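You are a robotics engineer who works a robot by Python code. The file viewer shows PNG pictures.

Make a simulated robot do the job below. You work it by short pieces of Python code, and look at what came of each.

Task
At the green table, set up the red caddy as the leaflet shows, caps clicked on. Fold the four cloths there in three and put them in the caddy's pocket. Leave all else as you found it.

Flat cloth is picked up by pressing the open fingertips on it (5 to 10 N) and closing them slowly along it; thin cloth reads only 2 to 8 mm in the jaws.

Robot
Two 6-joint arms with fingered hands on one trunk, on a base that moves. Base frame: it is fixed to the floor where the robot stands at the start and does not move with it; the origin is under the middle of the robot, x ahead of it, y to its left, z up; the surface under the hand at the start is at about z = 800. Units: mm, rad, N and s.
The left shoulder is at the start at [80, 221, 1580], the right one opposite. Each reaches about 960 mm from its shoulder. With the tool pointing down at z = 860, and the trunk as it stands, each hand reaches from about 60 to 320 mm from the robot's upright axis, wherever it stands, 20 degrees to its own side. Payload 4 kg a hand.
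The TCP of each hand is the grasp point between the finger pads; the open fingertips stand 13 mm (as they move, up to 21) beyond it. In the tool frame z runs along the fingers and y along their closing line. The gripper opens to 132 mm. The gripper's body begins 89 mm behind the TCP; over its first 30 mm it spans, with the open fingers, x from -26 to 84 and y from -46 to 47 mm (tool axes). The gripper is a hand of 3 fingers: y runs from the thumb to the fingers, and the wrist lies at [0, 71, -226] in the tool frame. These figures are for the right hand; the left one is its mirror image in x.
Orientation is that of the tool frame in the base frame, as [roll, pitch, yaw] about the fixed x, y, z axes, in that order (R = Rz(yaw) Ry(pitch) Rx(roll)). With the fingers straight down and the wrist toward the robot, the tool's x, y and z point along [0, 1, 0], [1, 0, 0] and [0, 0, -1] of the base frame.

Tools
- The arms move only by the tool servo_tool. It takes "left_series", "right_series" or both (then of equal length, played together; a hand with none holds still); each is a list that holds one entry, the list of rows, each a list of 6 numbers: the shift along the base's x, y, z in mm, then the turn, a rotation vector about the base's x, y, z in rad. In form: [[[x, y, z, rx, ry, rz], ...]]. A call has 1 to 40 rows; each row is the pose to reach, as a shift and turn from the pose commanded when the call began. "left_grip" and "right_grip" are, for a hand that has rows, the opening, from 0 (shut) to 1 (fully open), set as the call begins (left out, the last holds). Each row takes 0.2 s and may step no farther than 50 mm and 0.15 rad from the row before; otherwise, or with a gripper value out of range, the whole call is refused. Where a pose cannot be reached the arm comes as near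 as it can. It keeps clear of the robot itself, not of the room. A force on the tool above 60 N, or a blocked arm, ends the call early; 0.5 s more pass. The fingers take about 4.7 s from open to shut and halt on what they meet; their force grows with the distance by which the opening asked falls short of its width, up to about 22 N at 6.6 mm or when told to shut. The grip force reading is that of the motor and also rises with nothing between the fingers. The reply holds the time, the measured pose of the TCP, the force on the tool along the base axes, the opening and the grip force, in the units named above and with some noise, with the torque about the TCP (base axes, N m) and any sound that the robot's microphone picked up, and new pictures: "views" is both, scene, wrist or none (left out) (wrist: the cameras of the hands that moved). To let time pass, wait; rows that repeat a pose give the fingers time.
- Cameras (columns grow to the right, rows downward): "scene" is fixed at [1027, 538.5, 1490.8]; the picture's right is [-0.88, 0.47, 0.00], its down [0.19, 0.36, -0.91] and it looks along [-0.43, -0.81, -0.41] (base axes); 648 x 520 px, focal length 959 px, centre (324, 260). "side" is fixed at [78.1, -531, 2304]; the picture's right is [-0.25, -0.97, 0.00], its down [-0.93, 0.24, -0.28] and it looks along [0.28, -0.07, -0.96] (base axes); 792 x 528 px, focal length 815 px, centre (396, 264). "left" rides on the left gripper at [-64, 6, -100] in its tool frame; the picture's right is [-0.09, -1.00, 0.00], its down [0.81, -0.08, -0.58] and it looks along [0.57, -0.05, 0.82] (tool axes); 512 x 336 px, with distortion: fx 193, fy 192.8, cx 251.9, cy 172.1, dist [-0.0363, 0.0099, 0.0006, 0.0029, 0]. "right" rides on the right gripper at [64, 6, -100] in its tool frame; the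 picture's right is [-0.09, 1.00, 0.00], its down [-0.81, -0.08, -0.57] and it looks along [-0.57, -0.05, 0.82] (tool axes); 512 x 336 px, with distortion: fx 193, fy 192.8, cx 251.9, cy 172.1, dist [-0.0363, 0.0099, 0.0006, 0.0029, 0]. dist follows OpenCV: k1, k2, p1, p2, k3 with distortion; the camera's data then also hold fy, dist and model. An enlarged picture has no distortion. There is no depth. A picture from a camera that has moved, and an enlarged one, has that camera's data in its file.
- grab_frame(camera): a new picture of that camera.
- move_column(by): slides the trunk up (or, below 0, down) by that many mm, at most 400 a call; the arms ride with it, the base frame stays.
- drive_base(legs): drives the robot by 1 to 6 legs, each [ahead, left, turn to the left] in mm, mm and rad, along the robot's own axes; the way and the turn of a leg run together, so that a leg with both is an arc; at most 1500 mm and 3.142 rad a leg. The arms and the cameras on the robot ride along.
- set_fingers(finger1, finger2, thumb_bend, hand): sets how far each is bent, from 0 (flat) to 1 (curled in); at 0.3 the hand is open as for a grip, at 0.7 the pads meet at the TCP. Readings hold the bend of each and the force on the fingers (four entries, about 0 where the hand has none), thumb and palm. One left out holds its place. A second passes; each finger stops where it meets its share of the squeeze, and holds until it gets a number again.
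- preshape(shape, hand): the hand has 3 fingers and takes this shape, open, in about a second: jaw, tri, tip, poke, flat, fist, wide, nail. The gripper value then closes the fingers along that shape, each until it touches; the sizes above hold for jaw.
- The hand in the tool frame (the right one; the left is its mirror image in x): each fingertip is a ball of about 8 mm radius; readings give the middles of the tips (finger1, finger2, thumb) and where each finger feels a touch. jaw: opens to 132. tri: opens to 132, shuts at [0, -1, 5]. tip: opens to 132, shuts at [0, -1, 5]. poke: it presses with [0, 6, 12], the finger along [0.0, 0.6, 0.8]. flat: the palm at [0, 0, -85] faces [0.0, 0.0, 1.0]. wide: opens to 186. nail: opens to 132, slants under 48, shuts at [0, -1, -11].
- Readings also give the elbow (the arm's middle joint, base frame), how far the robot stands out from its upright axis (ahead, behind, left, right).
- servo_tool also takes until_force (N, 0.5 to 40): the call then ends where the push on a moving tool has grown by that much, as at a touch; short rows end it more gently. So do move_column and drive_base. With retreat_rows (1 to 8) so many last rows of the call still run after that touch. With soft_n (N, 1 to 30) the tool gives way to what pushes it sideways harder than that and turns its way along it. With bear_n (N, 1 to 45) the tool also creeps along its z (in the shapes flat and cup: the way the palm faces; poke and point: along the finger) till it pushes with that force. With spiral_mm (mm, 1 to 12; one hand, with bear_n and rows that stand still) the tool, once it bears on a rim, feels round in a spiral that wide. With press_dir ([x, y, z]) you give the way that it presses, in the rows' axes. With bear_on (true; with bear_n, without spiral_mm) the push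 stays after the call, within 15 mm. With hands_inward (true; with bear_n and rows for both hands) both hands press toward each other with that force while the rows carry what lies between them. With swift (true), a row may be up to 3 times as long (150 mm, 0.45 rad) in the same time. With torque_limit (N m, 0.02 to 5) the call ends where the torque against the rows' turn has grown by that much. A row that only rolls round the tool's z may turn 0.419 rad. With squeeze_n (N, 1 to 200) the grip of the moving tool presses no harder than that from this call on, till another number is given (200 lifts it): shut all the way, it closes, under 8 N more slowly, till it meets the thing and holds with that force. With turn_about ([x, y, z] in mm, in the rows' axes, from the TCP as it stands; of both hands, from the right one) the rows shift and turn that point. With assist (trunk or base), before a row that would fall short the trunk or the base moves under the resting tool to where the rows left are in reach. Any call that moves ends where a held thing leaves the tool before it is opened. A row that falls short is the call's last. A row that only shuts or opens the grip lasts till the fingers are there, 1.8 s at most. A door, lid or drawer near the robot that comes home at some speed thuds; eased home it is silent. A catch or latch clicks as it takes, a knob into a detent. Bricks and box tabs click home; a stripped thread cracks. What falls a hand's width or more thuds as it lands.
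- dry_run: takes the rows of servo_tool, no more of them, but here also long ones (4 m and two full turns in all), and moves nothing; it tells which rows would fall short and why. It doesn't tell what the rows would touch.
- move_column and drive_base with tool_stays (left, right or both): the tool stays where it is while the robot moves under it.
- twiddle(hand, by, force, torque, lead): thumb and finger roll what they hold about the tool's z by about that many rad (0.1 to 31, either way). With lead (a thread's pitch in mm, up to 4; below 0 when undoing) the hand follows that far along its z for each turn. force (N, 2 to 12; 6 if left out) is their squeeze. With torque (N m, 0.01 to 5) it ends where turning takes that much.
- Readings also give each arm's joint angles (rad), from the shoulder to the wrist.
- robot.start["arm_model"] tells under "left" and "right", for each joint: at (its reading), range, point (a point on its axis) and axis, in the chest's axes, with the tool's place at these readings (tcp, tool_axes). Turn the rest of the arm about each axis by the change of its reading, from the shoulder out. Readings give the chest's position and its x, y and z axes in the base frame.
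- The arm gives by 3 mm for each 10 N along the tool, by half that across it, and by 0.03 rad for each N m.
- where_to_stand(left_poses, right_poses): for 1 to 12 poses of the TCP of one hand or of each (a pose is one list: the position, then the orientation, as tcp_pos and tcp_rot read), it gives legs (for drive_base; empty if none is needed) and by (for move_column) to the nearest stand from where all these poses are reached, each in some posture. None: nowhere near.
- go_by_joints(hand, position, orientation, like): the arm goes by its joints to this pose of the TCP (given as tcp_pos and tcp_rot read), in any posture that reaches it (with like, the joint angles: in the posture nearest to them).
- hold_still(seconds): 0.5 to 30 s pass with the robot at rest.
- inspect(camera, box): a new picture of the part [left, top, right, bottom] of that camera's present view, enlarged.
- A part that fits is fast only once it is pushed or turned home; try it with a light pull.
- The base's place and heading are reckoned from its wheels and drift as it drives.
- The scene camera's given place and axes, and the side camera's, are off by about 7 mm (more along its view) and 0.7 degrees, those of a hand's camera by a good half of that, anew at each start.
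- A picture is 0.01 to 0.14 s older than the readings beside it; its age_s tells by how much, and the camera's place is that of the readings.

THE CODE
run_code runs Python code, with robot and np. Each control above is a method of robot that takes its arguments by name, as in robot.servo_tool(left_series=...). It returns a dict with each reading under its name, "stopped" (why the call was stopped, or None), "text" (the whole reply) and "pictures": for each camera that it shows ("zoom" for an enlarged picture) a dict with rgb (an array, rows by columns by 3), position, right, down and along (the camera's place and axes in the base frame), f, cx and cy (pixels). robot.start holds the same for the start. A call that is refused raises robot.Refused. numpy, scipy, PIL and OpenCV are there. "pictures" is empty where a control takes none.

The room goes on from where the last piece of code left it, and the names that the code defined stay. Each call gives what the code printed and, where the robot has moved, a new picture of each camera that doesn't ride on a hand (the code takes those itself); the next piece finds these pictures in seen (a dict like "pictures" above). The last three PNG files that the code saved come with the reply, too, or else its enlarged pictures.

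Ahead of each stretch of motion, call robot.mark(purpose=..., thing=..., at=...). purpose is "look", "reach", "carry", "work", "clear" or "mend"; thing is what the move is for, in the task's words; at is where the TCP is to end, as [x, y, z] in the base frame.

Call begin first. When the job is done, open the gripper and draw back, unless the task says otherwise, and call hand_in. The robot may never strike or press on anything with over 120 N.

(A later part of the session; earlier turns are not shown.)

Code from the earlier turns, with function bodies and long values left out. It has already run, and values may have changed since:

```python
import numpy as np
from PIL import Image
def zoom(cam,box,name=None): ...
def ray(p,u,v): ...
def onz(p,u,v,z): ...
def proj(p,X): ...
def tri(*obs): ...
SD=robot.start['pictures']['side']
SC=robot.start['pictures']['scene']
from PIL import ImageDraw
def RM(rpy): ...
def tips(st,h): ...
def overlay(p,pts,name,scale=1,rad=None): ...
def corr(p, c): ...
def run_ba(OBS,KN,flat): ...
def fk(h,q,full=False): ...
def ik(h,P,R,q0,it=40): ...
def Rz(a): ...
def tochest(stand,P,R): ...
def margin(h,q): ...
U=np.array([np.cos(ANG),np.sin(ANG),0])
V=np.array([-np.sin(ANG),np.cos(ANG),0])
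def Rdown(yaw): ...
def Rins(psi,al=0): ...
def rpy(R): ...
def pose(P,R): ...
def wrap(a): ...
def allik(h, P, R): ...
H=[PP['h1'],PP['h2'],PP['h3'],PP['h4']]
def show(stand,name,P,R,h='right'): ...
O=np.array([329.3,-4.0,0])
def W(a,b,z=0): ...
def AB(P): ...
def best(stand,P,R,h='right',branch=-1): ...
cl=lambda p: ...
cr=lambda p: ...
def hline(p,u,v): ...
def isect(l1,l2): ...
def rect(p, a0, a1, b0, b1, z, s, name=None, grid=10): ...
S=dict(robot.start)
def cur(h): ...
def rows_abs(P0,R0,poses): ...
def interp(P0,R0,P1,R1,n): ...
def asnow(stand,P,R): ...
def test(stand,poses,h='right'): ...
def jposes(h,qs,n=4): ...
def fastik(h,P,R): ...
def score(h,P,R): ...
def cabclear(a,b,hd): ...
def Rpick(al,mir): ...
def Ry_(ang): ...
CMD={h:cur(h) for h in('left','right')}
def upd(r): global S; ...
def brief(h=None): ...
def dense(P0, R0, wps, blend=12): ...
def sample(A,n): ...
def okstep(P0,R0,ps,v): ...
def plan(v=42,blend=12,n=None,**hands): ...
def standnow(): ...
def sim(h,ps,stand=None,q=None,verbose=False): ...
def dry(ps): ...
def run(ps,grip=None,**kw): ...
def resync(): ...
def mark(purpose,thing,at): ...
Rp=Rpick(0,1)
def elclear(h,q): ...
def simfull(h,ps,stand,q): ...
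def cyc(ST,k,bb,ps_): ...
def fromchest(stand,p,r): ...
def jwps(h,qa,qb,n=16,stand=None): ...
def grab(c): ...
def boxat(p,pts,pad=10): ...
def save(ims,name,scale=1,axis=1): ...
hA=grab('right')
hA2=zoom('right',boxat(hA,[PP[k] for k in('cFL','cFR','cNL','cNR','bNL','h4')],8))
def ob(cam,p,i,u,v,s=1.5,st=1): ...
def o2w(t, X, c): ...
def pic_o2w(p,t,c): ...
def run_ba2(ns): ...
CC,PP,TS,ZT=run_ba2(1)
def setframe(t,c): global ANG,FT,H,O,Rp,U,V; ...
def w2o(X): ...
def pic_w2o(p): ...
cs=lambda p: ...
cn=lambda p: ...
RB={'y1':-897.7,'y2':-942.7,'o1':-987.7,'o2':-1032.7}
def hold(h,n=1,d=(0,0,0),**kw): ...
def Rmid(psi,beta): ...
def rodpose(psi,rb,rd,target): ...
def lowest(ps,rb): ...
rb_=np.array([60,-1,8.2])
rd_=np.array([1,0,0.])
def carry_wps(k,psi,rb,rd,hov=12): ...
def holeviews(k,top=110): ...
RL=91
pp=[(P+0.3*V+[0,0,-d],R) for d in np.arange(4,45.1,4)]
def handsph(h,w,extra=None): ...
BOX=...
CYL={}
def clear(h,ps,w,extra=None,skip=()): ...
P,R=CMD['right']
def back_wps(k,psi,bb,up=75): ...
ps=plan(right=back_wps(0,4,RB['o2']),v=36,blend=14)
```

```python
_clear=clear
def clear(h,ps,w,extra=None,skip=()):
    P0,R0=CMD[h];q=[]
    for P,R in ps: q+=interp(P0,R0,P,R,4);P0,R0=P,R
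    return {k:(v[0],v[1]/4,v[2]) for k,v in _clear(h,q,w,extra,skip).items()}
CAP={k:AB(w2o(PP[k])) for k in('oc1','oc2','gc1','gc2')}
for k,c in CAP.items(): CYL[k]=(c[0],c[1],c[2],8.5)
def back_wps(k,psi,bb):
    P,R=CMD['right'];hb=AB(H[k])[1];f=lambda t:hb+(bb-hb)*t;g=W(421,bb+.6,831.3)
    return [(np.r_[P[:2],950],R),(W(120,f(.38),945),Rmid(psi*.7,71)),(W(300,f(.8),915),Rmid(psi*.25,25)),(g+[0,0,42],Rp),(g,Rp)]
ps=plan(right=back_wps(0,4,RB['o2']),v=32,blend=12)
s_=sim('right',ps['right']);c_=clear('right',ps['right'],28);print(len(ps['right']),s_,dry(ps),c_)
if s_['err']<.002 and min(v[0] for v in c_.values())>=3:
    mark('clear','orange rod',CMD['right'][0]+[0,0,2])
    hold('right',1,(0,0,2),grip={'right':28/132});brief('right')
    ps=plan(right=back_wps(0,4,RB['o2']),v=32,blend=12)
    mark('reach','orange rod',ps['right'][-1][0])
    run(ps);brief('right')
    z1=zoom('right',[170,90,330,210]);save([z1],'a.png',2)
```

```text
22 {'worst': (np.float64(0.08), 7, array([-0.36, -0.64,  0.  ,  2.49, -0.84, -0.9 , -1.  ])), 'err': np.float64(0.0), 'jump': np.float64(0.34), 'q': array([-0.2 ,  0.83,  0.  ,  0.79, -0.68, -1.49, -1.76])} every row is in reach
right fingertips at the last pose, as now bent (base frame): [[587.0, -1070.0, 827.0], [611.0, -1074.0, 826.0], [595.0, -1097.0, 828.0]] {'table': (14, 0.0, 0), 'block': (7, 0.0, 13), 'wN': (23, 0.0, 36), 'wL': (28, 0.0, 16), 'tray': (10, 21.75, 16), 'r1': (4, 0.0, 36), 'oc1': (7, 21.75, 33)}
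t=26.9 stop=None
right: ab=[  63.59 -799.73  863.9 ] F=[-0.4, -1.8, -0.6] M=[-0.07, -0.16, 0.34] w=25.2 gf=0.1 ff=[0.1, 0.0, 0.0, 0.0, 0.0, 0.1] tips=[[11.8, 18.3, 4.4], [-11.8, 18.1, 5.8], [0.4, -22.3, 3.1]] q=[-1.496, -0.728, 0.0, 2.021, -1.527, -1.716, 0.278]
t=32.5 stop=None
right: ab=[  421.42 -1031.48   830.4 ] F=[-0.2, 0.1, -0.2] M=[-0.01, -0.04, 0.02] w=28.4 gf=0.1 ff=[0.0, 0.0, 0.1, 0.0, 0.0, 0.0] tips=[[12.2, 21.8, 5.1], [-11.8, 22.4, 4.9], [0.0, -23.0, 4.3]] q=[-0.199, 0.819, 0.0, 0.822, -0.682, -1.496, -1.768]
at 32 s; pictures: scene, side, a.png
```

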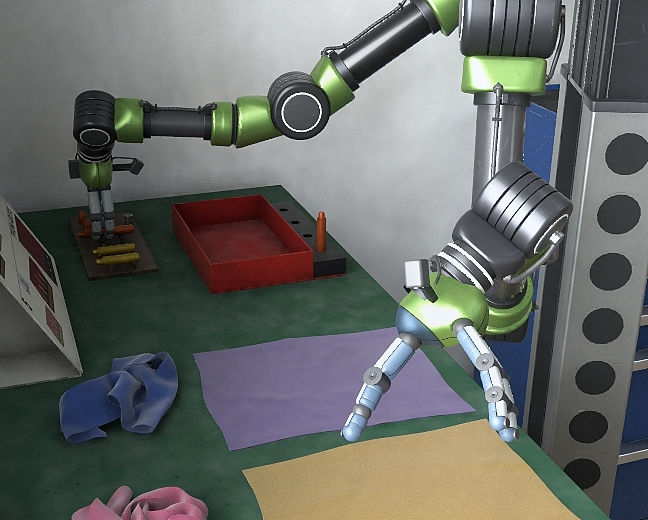

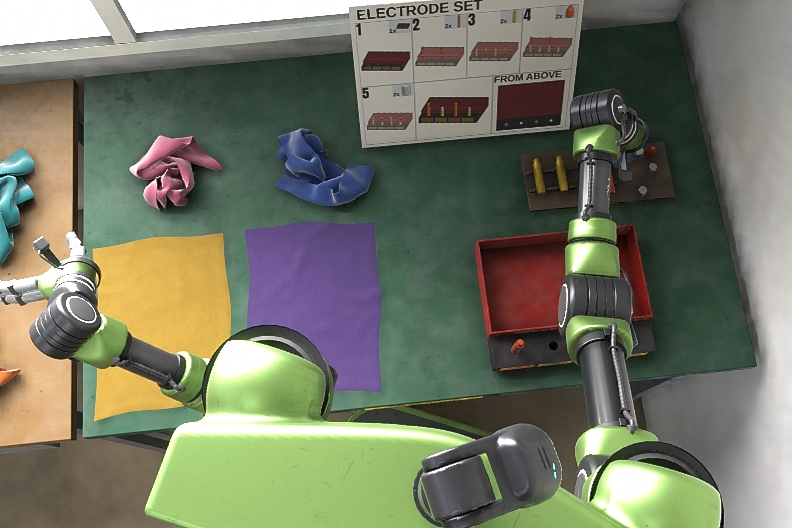

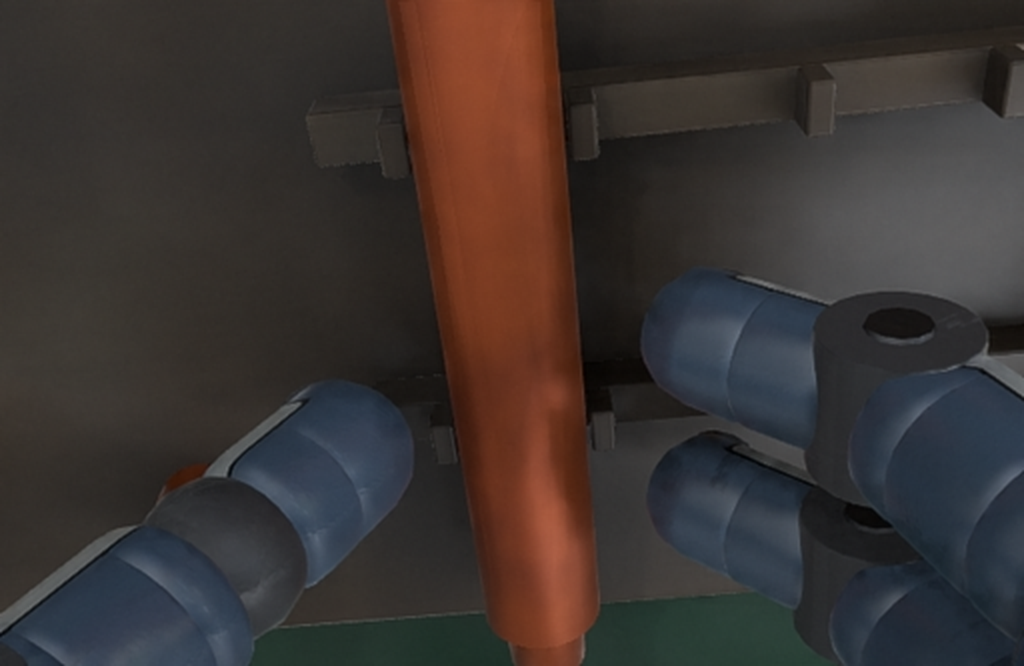

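```python
def grip_rod(name):
    mark('reach',name,CMD['right'][0])
    hold('right',1,(0,0,.3),grip={'right':0});brief('right');print(S.get('right_touch'))
    return 10.5<S['right_gripper_width']<14 and min(np.array(S['right_finger forces'])[[0,1,4]])>4
ok=grip_rod('orange rod')
P,R=cur('right');rb_=R.T@(W(361,RB['o2'],823.5)-P);rb_[1]=-1;print(rb_)
def rodsph(rb,L): return [(rb[0]-s,rb[1],rb[2],8) for s in np.arange(6,L,8)]
def carry(k,psi,name,hov=12,L=102):
    P,R=CMD['right']
    ps=plan(right=[(P+[0,0,40],R)]+[w for w in carry_wps(k,psi,rb_,rd_,hov)],v=30,blend=14)
    s_=sim('right',ps['right']);c_=clear('right',ps['right'],13,rodsph(rb_,L));print(len(ps['right']),s_,dry(ps).split('\n')[0],c_)
    return ps,s_['err']<.002 and min(v[0] for v in c_.values())>=3
ps,ok2=carry(2,-24,'orange rod')
if ok and ok2:
    mark('carry','orange rod',ps['right'][-1][0]);run(ps);brief('right');va,vb,vc=holeviews(2)
```

```text
t=34.2 stop=None
right: ab=[  421.68 -1031.84   830.9 ] F=[0.6, -0.5, 0.9] M=[-0.02, -0.04, 0.0] w=12.8 gf=15.5 ff=[6.2, 7.8, 0.1, 0.0, 12.8, 0.0] tips=[[12.1, 12.0, 5.3], [-11.4, 12.2, 5.5], [-0.2, -15.0, 3.4]] q=[-0.199, 0.82, 0.0, 0.82, -0.682, -1.496, -1.768]
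[[12.4, 6.0, 5.2], [-11.7, 6.7, 6.9], [-0.4, -9.1, 6.7]]
[60.68 -1.    7.4 ]
20 {'worst': (np.float64(0.18), 13, array([-0.39, -0.45,  0.  ,  2.38, -1.06, -1.22, -0.82])), 'err': np.float64(0.0), 'jump': np.float64(0.25), 'q': array([-0.89, -0.72,  0.  ,  2.15, -1.56, -1.61,  0.14])} every row is in reach {'table': (19, 0.0, 37), 'block': (9, 19.75, 37), 'wN': (18, 19.0, 37), 'wF': (25, 5.25, 37), 'tray': (12, 0.0, 37), 'oc1': (11, 0.0, 33)}
t=39.5 stop=None
right: ab=[  66.95 -936.57  906.8 ] F=[0.0, -1.2, -0.8] M=[0.01, 0.01, 0.13] w=12.2 gf=22.3 ff=[8.9, 9.3, 0.1, 0.1, 18.1, 0.0] tips=[[11.7, 11.3, 5.0], [-12.2, 11.1, 4.8], [-0.2, -15.0, 3.4]] q=[-0.878, -0.723, 0.0, 2.149, -1.567, -1.595, 0.147]
at 40 s; pictures: scene, side, a.png, b.png, c.png
```

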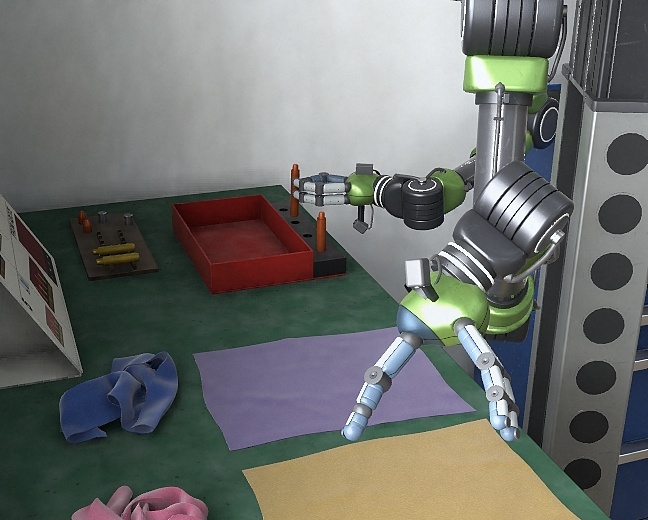

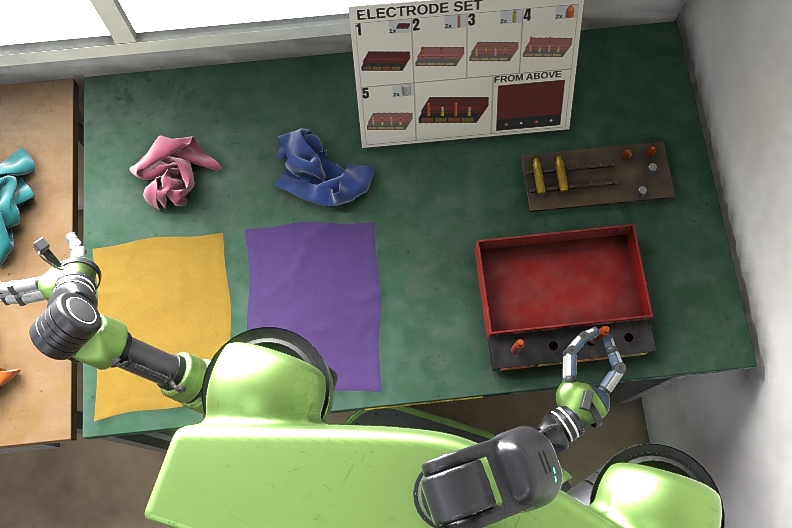

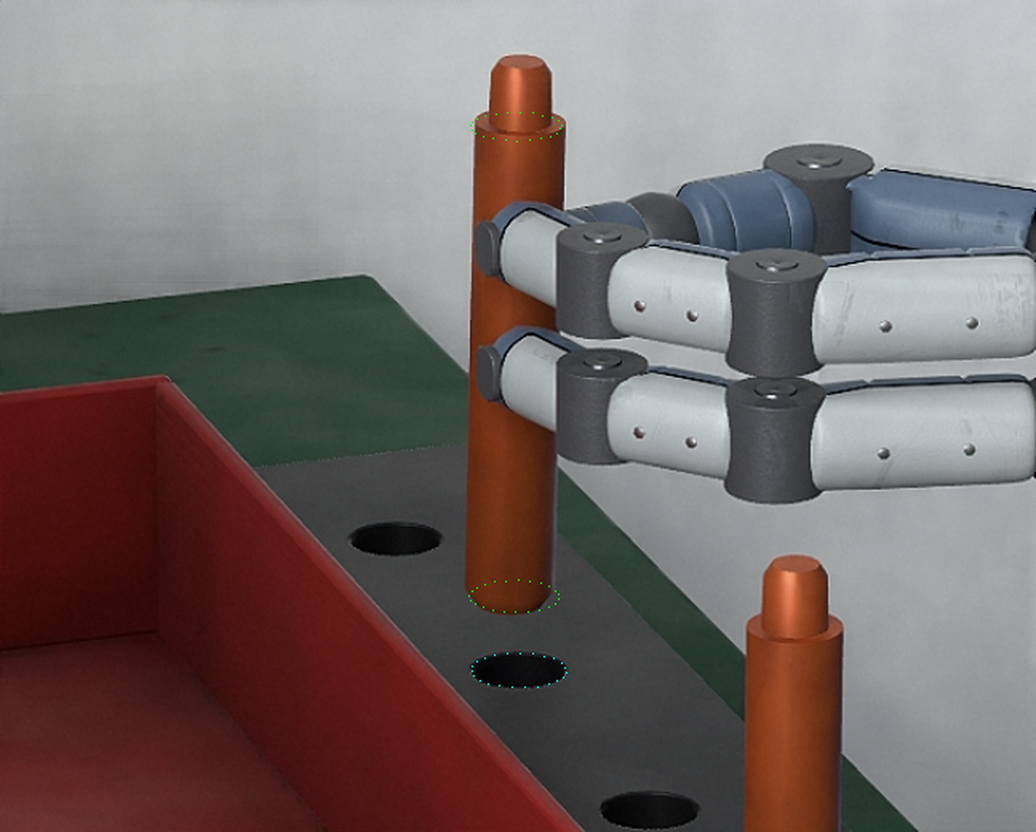

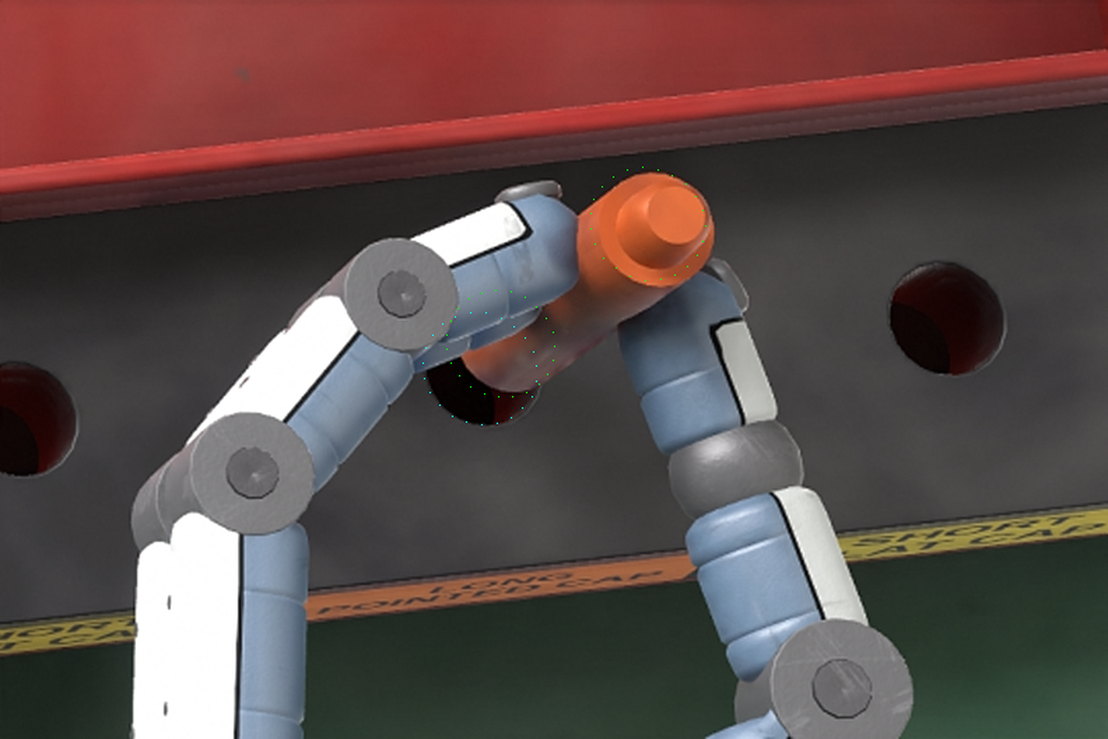

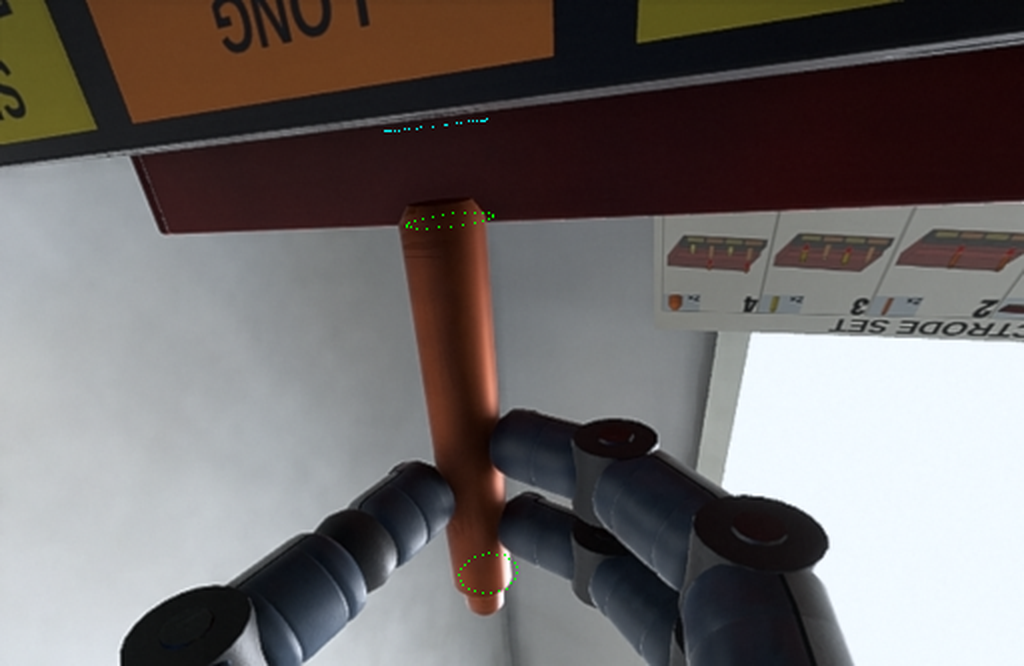

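```python
P,R=CMD['right'];P=P-1.7*U+.5*V
mark('carry','orange rod',P+[0,0,-43])
run({'right':[(P+[0,0,-d],R) for d in np.arange(4,45.1,4)]},until_force=7);brief('right')
z2=zoom('scene',[270,165,400,270]);z3=zoom('side',[540,310,660,420]);save([z2],'a.png',1.6);save([z3],'b.png',1.3)
```

```text
t=42.3 stop=None
right: ab=[  65.47 -935.47  864.  ] F=[1.5, -1.4, 2.5] M=[-0.03, -0.05, 0.12] w=12.5 gf=21.9 ff=[9.2, 9.4, 0.1, 0.1, 18.1, 0.0] tips=[[12.3, 11.6, 4.3], [-12.2, 11.1, 4.8], [-0.2, -15.0, 3.4]] q=[-0.892, -0.688, 0.0, 2.004, -1.562, -1.607, 0.26]
at 42 s; pictures: scene, side, a.png, b.png
```

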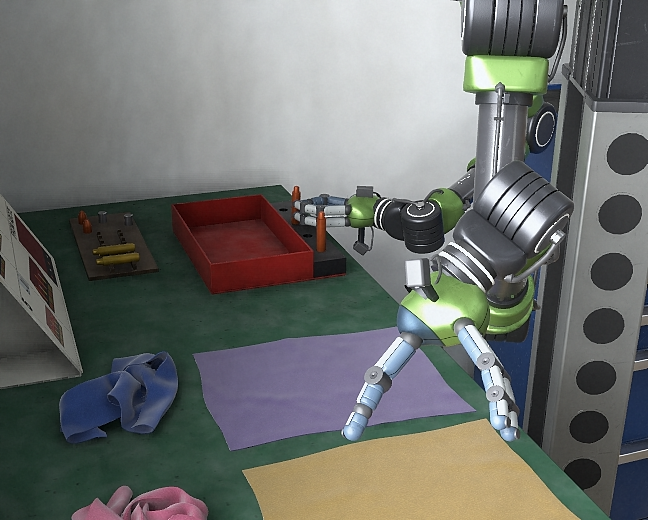

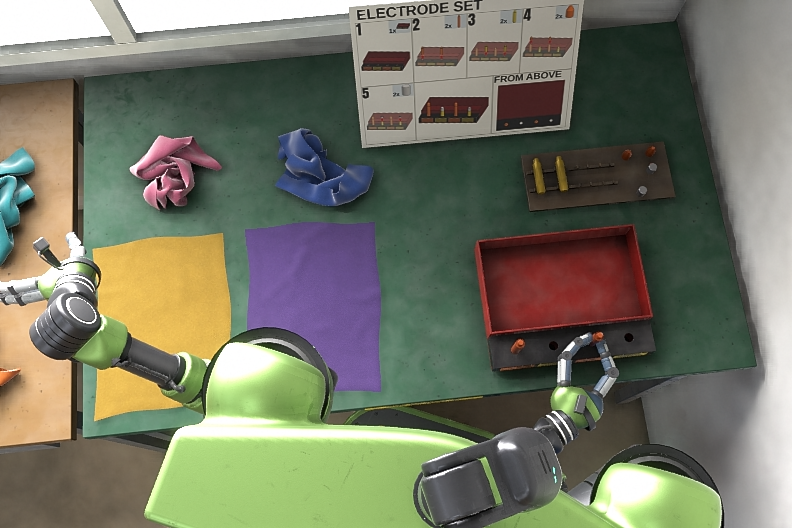

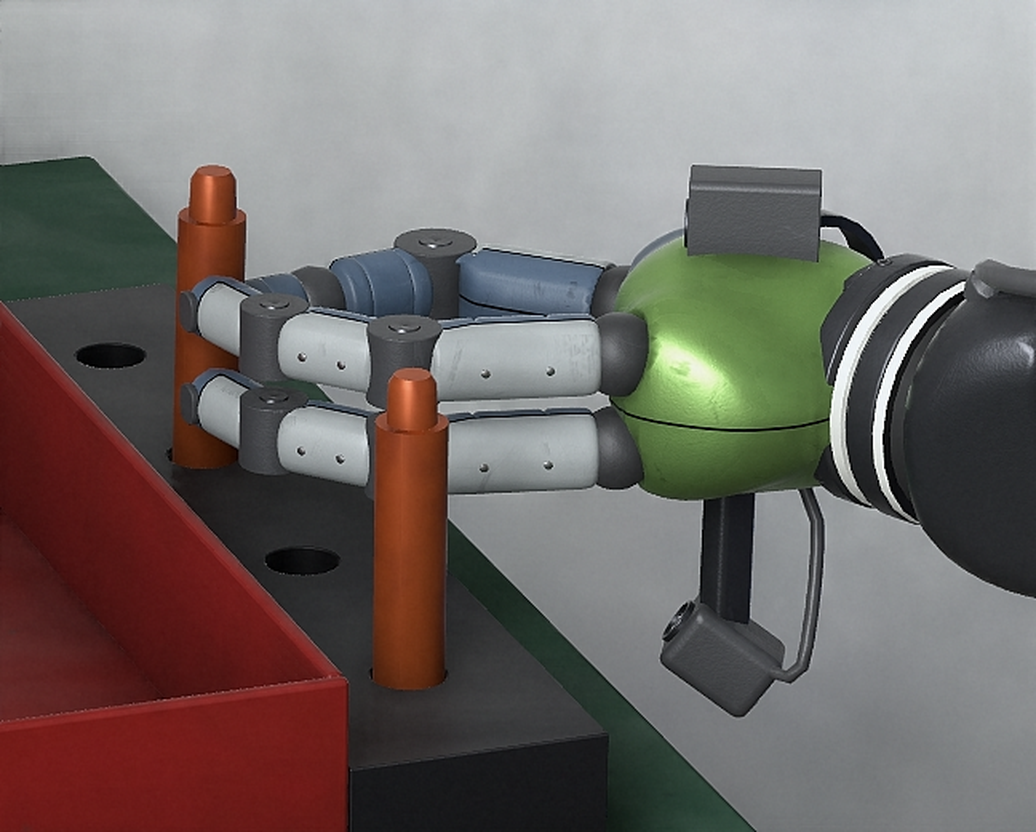

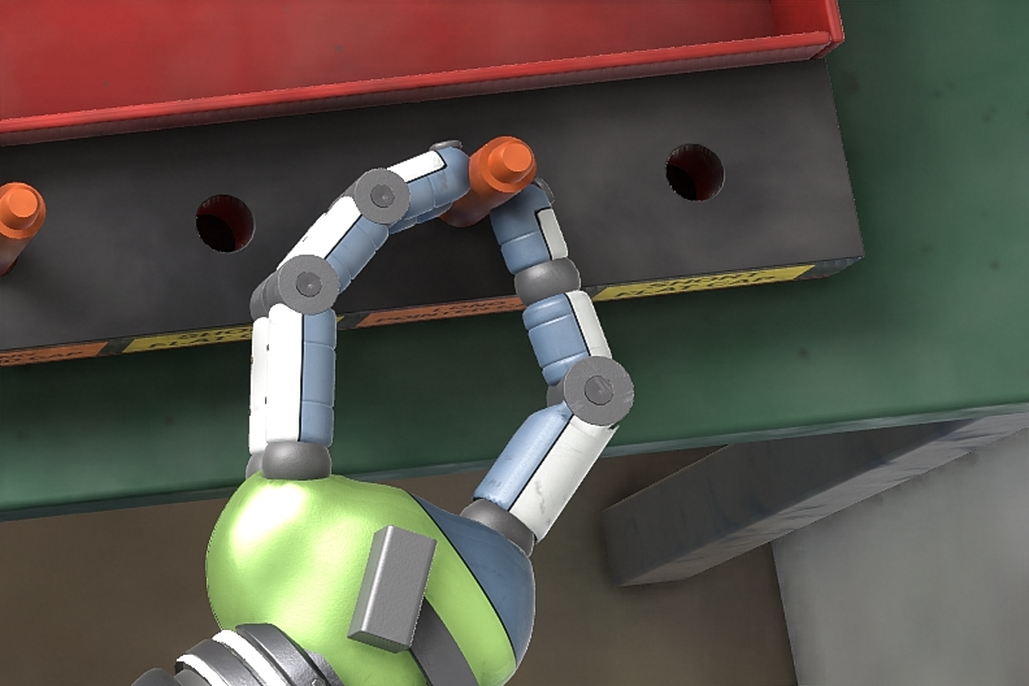

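```python
P,R=cur('right')
for n,uv,z in [('PIP',(308,285),886.5),('DIP',(381,194),886.5),('MCP',(296,458),880),('Tk',(598,389),874.5),('Td',(547,280),870),('Tb',(503,522),866)]: print(n,R.T@(onz(cs(z3),uv[0]/1.3,uv[1]/1.3,z)-P))
CYL['r3']=(*AB(H[2])[:2],907,8)
keep=dict(CMD)
for k,bb,pl in [(1,RB['y1'],(-14,-8,-2)),(3,RB['y2'],(-28,-22,-16,-10))]:
    for psi in pl:
        CMD['right']=(W(421,bb,831),Rp);rb=np.array([46,-1,7.6]);q=best(standnow(),*CMD['right'])[1]
        Pe,Re=rodpose(psi,rb,rd_,H[k]+[0,0,-21])
        ps=plan(right=[(W(421,bb,871),Rp)]+carry_wps(k,psi,rb,rd_)+[(Pe,Re)],v=30,blend=14)
        r_=simfull('right',ps['right'],standnow(),q);el=fromchest(standnow(),fk('right',r_[4],True)[2][3],np.eye(3))[0]
        print(k,psi,r_,AB(el).round(),clear('right',ps['right'],13))
CMD.update(keep)
```

```text
PIP [-22.57  41.63 -42.23]
DIP [-22.49  28.49 -10.53]
MCP [-16.25  31.47 -89.39]
Tk [-10.72 -45.85 -42.93]
Td [ -6.1  -25.49 -15.94]
Tb [ -2.34 -31.01 -86.11]
1 -14 (0.19, 51, 0.0, 0.23, array([-1.28, -0.67,  0.  ,  1.99, -1.5 , -1.81,  0.27])) [-342. -991.  984.] {'table': (8, 19.75, 0), 'block': (1, 20.75, 12), 'wN': (17, 19.75, 16), 'tray': (13, 0.0, 16), 'r1': (4, 16.5, 10), 'r3': (19, 15.75, 30)}
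1 -8 (0.19, 54, 0.0, 0.23, array([-1.22, -0.73,  0.  ,  2.01, -1.54, -1.66,  0.3 ])) [-364. -998.  997.] {'table': (11, 19.75, 0), 'block': (1, 20.75, 13), 'wN': (18, 20.0, 16), 'tray': (13, 0.0, 16), 'r1': (8, 16.25, 10), 'r3': (16, 16.0, 30)}
1 -2 (0.17, 55, 0.0, 0.25, array([-1.09, -0.79,  0.  ,  2.02, -1.62, -1.43,  0.35])) [-397. -988. 1010.] {'table': (13, 19.75, 0), 'block': (1, 20.75, 13), 'wN': (20, 19.75, 16), 'tray': (13, 0.0, 16), 'r1': (12, 16.0, 10), 'r3': (14, 16.0, 30)}
3 -28 (0.24, 44, 0.0, 0.21, array([-0.37, -0.68,  0.  ,  1.99, -1.68, -1.17,  0.29])) [-419. -828.  986.] {'table': (-3, 21.75, 0), 'block': (1, 21.75, 10), 'wN': (12, 21.0, 16), 'tray': (13, 0.0, 16), 'r3': (-21, 14.0, 0)}
3 -22 (0.22, 42, 0.0, 0.26, array([-0.17, -0.72,  0.  ,  2.  , -1.81, -0.89,  0.38])) [-425. -785.  994.] {'table': (2, 19.75, 0), 'block': (1, 20.75, 11), 'wN': (14, 19.75, 16), 'tray': (13, 0.0, 16), 'r3': (-16, 13.0, 0)}
3 -16 (0.21, 11, 0.0, 0.36, array([ 0.09, -0.74,  0.  ,  2.01, -2.08, -0.57,  0.59])) [-410. -729.  997.] {'table': (6, 19.75, 0), 'block': (1, 20.75, 12), 'wN': (15, 20.0, 16), 'tray': (13, 0.0, 16), 'r3': (-10, 12.75, 0)}
3 -10 (0.07, -50, 0.0, 0.84, array([ 0.37, -0.73,  0.  ,  2.  , -2.79, -0.31,  1.24])) [-372. -680.  996.] {'table': (9, 20.0, 0), 'block': (1, 20.75, 12), 'wN': (17, 19.75, 16), 'tray': (13, 0.0, 16), 'r3': (-2, 12.75, 0)}
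at 42 s; pictures: none, as the robot has not moved
```

```python
def handsph(h,w,extra=None):
    s=[(70,6,-104,18),(75,6,-115,18),(48,8,-118,12),(0,5,-115,42),(0,15,-137,45),(0,-20,-110,35),(-42,0,-120,26),(0,38,-175,44),(0,71,-226,62)]
    t=w/2+6;k=(t-12)/62
    fp=[(31,-89),(42+k*20,-42),(28.5+k*44,-11-k*8),(t,5)];tp=[(-31,-86),(-(46+k*20),-43),(-(25.5+k*45),-16),(-t-1,4)]
    for xs,pl in (((12,-12),fp),((0,),tp)):
        for x in xs:
            for j,((y0,z0),(y1,z1)) in enumerate(zip(pl[:-1],pl[1:])):
                for u in (0,.33,.66): s.append((x,y0+(y1-y0)*u,z0+(z1-z0)*u,11.5 if u==0 else 9.5))
            s.append((x,*pl[-1],8.5))
    s=np.array(s+list(extra or []),float)
    if h=='left': s[:,0]*=-1
    return s
def back2(psi,bb,b1,z1=950):
    P,R=CMD['right'];g=W(421,bb+.6,831.0)
    return [(np.r_[P[:2],z1],R),(W(125,b1,z1-3),Rmid(psi*.7,69)),(W(300,(b1+3*bb)/4,915),Rmid(psi*.25,25)),(g+[0,0,42],Rp),(g,Rp)]
for b1 in (-915,-905,-895):
    ps=plan(right=back2(-24,RB['y1'],b1),v=32,blend=12)
    s_=sim('right',ps['right']);c_=clear('right',ps['right'],28);print(b1,len(ps['right']),s_,dry(ps).split('\n')[0],c_)
    print('   later',_clear('right',ps['right'][3:],28))
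```

```text
-915 22 {'worst': (np.float64(0.12), 7, array([-0.65, -0.52,  0.  ,  2.44, -1.16, -1.42, -0.72])), 'err': np.float64(0.0), 'jump': np.float64(0.25), 'q': array([-0.41,  0.77,  0.  ,  0.9 , -0.7 , -1.66, -1.63])} every row is in reach {'table': (10, 0.0, 0), 'block': (8, 0.0, 15), 'wN': (13, 0.0, 18), 'tray': (10, 21.75, 18), 'r3': (4, 0.0, 38)}
   later {'table': (17, 18, 18), 'tray': (10, 18, 18), 'r3': (27, 0, 18)}
-905 22 {'worst': (np.float64(0.13), 7, array([-0.7 , -0.52,  0.  ,  2.44, -1.18, -1.47, -0.7 ])), 'err': np.float64(0.0), 'jump': np.float64(0.25), 'q': array([-0.41,  0.77,  0.  ,  0.9 , -0.7 , -1.66, -1.63])} every row is in reach {'table': (10, 0.0, 0), 'block': (8, 0.0, 15), 'wN': (13, 0.0, 18), 'tray': (10, 21.75, 18), 'r3': (4, 0.0, 38)}
   later {'table': (17, 18, 18), 'tray': (10, 18, 18), 'r3': (28, 0, 18)}
-895 22 {'worst': (np.float64(0.13), 7, array([-0.75, -0.51,  0.  ,  2.43, -1.2 , -1.51, -0.69])), 'err': np.float64(0.0), 'jump': np.float64(0.25), 'q': array([-0.41,  0.77,  0.  ,  0.9 , -0.7 , -1.66, -1.63])} every row is in reach {'table': (10, 0.0, 0), 'block': (8, 0.0, 15), 'wN': (13, 0.0, 18), 'tray': (10, 21.75, 18), 'r3': (4, 0.0, 38)}
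   later {'table': (17, 18, 18), 'tray': (10, 18, 18), 'r3': (28, 0, 18)}
at 42 s; pictures: scene, side
```

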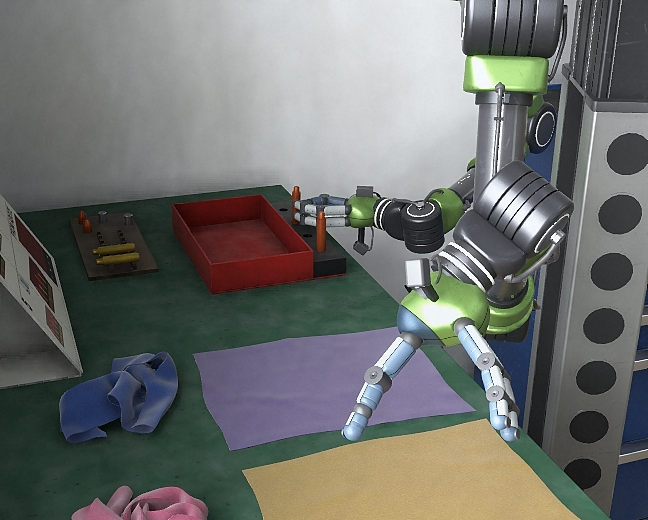

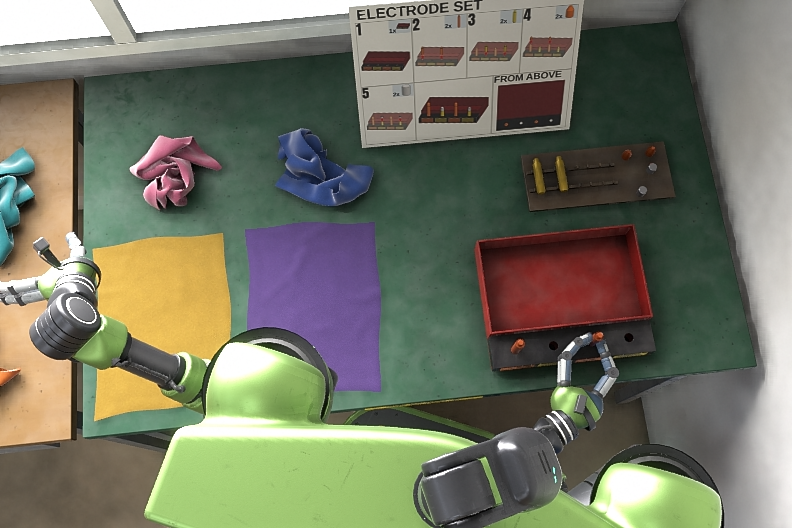

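```python
mark('clear','orange rod',CMD['right'][0]+[0,0,2])
hold('right',1,(0,0,2),grip={'right':28/132})
ps=plan(right=back2(-24,RB['y1'],-908),v=32,blend=12)
mark('reach','yellow rod',ps['right'][-1][0])
run(ps);brief('right')
z1=zoom('right',[170,90,330,210]);save([z1],'a.png',2)
```

```text
t=48.6 stop=None
right: ab=[ 421.5  -896.66  830.8 ] F=[-0.1, -0.2, -0.1] M=[0.02, -0.03, 0.0] w=29.9 gf=0.2 ff=[0.0, 0.0, 0.0, 0.0, 0.0, 0.1] tips=[[11.7, 22.2, 5.4], [-11.9, 21.7, 4.9], [0.1, -23.5, 3.4]] q=[-0.408, 0.761, 0.0, 0.929, -0.698, -1.667, -1.635]
at 49 s; pictures: scene, side, a.png
```

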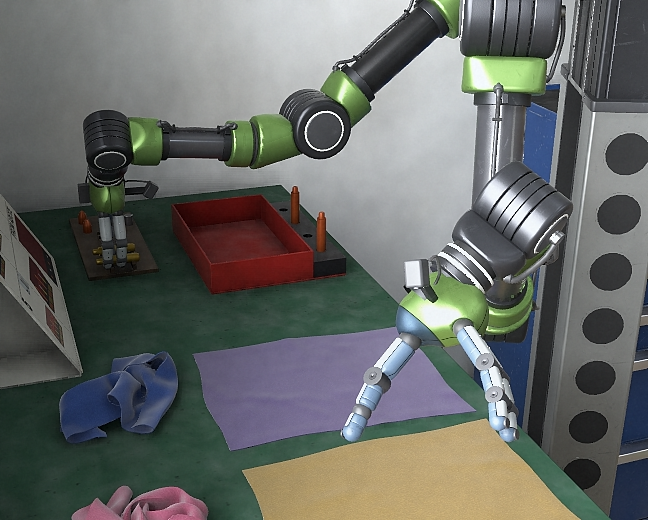

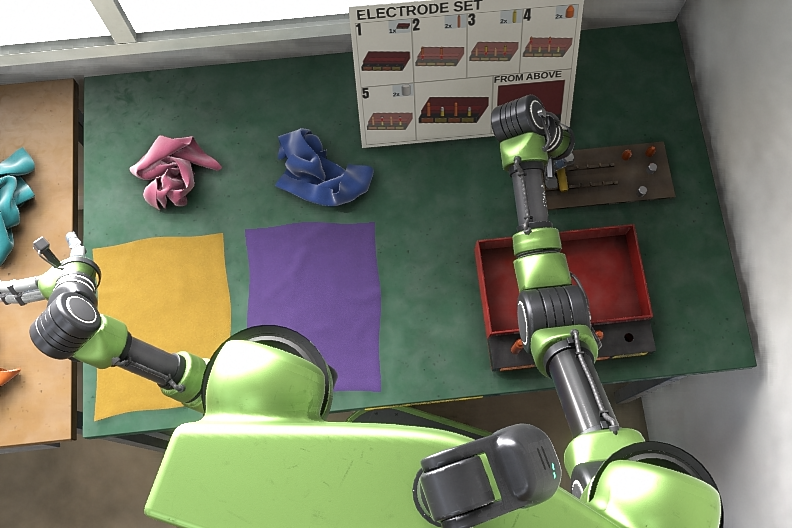

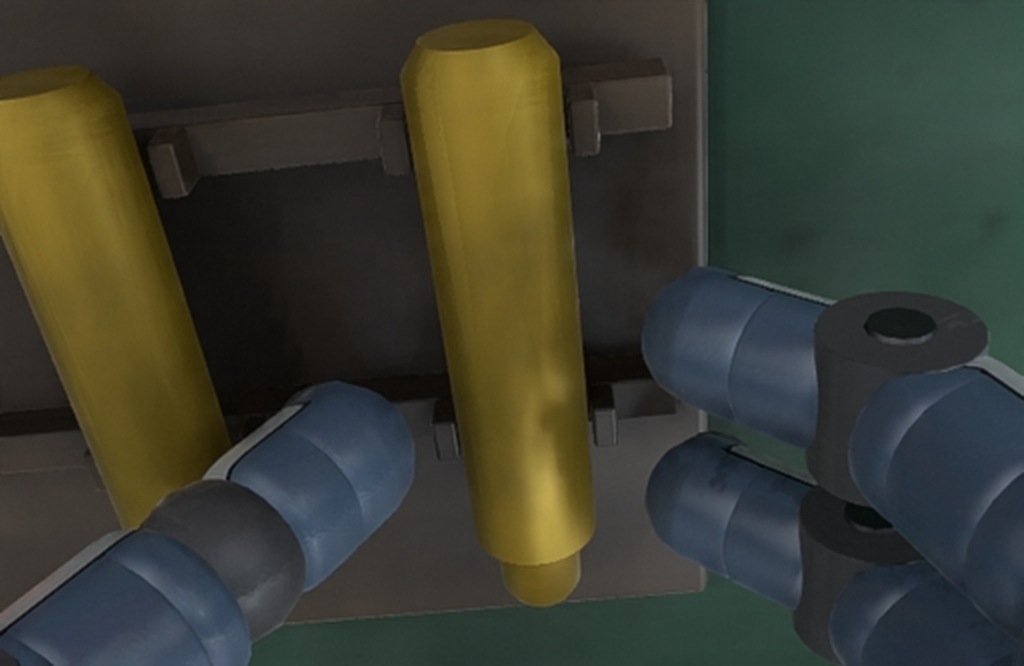

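```python
ok=grip_rod('yellow rod')
P,R=cur('right');rb_=R.T@(W(375,RB['y1'],823.5)-P);rb_[1]=-1.3;rb_[2]=7.8;print(rb_);RL=63.5
def carry2(k,psi,b1,z1=945):
    P,R=CMD['right'];b0=AB(P)[1];Pe,Re=rodpose(psi,rb_,rd_,H[k]+[0,0,12])
    w=[(P+[0,0,40],R),(W(330,b0*.7+b1*.3,905),Rmid(psi*.15,22)),(W(170,b1,z1),Rmid(psi*.5,64)),(np.r_[Pe[:2],z1-15],Re),(Pe,Re)]
    ps=plan(right=w,v=30,blend=14)
    s_=sim('right',ps['right']);c_=clear('right',ps['right'],13,rodsph(rb_,74));print(len(ps['right']),s_,dry(ps).split('\n')[0],c_)
    return ps,s_['err']<.002 and min(v[0] for v in c_.values())>=7
ps,ok2=carry2(1,-5,-876,940)
if ok and ok2:
    mark('carry','yellow rod',ps['right'][-1][0]);run(ps);brief('right');va,vb,vc=holeviews(1,90)
```

```text
t=50.3 stop=None
right: ab=[ 421.41 -896.77  831.  ] F=[0.2, 0.8, 0.3] M=[-0.02, 0.0, 0.02] w=14.8 gf=15.6 ff=[6.9, 7.1, 0.0, 0.0, 12.8, 0.1] tips=[[11.9, 10.5, 3.8], [-12.2, 10.3, 4.3], [0.1, -14.9, 2.4]] q=[-0.408, 0.761, 0.0, 0.929, -0.698, -1.669, -1.635]
[[12.8, 6.0, 7.0], [-10.1, 6.2, 5.8], [-0.1, -8.8, 4.9]]
[46.42 -1.3   7.8 ]
20 {'worst': (np.float64(0.14), 13, array([-0.63, -0.55,  0.  ,  2.43, -1.07, -1.18, -0.77])), 'err': np.float64(0.0), 'jump': np.float64(0.24), 'q': array([-1.17, -0.8 ,  0.  ,  2.13, -1.57, -1.56,  0.24])} every row is in reach {'table': (18, 0.0, 39), 'block': (9, 19.75, 39), 'wN': (18, 19.5, 39), 'wF': (19, 6.25, 39), 'tray': (11, 0.0, 39), 'r1': (14, 16.25, 12), 'r3': (26, 16.0, 32)}
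at 50 s; pictures: scene, side
```

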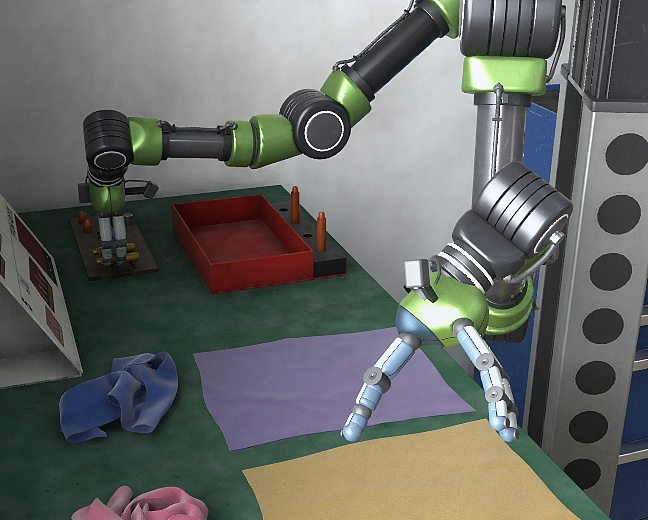

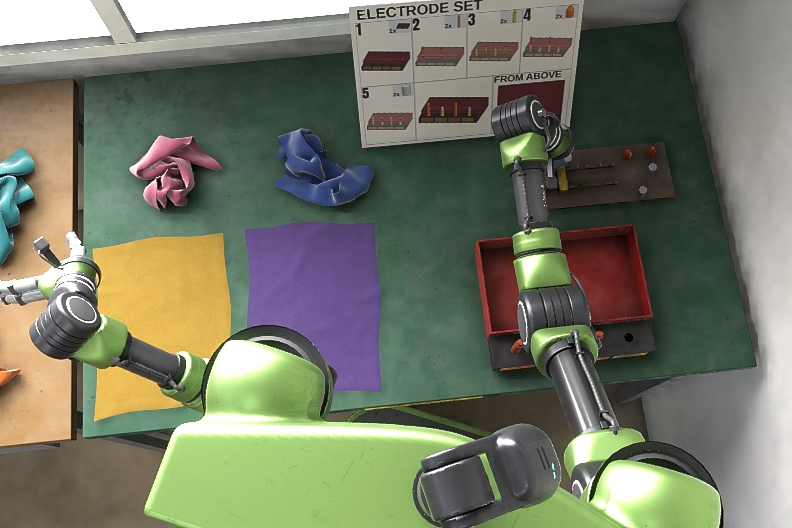

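```python
r=robot.inspect(camera='right',box=[170,90,330,210]);save([r['pictures']['zoom']],'a.png',2)
print({k:r[k] for k in r if k.startswith('right_')})
```

```text
{}
at 50 s; pictures: a.png
```

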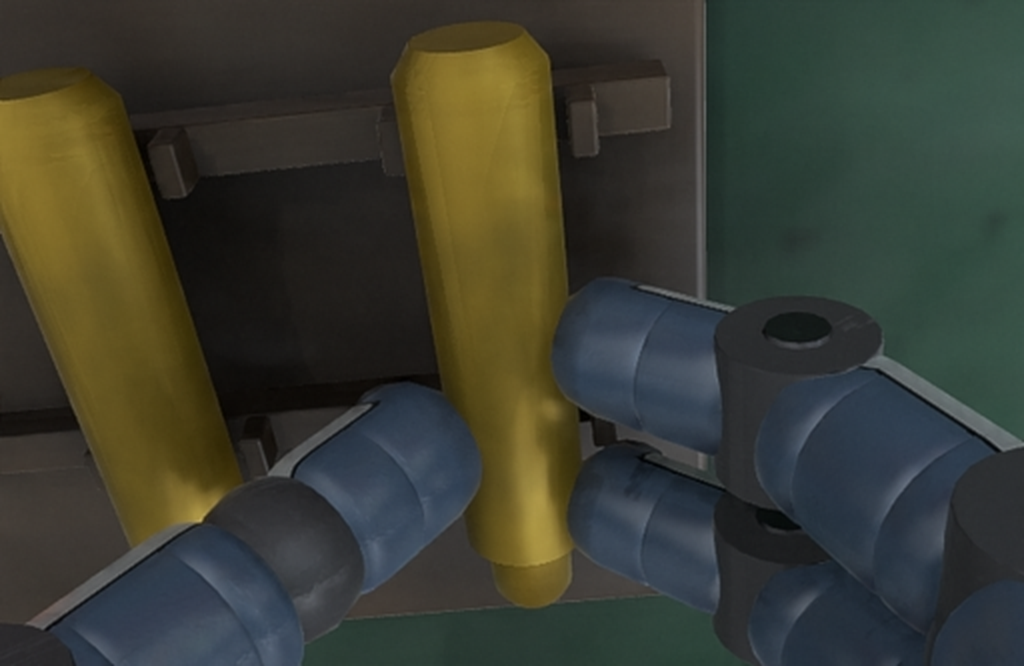

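```python
mark('carry','yellow rod',ps['right'][-1][0]);run(ps);brief('right');va,vb,vc=holeviews(1,90)
```

```text
t=55.7 stop=None
right: ab=[  65.18 -868.21  892.9 ] F=[-0.3, -1.7, -1.1] M=[-0.06, -0.1, 0.3] w=13.0 gf=22.0 ff=[8.5, 8.7, 0.1, 0.0, 17.0, 0.0] tips=[[12.2, 10.1, 3.8], [-11.5, 10.5, 4.9], [0.0, -14.8, 3.1]] q=[-1.154, -0.805, 0.0, 2.131, -1.578, -1.538, 0.244]
at 56 s; pictures: scene, side, a.png, b.png, c.png
```

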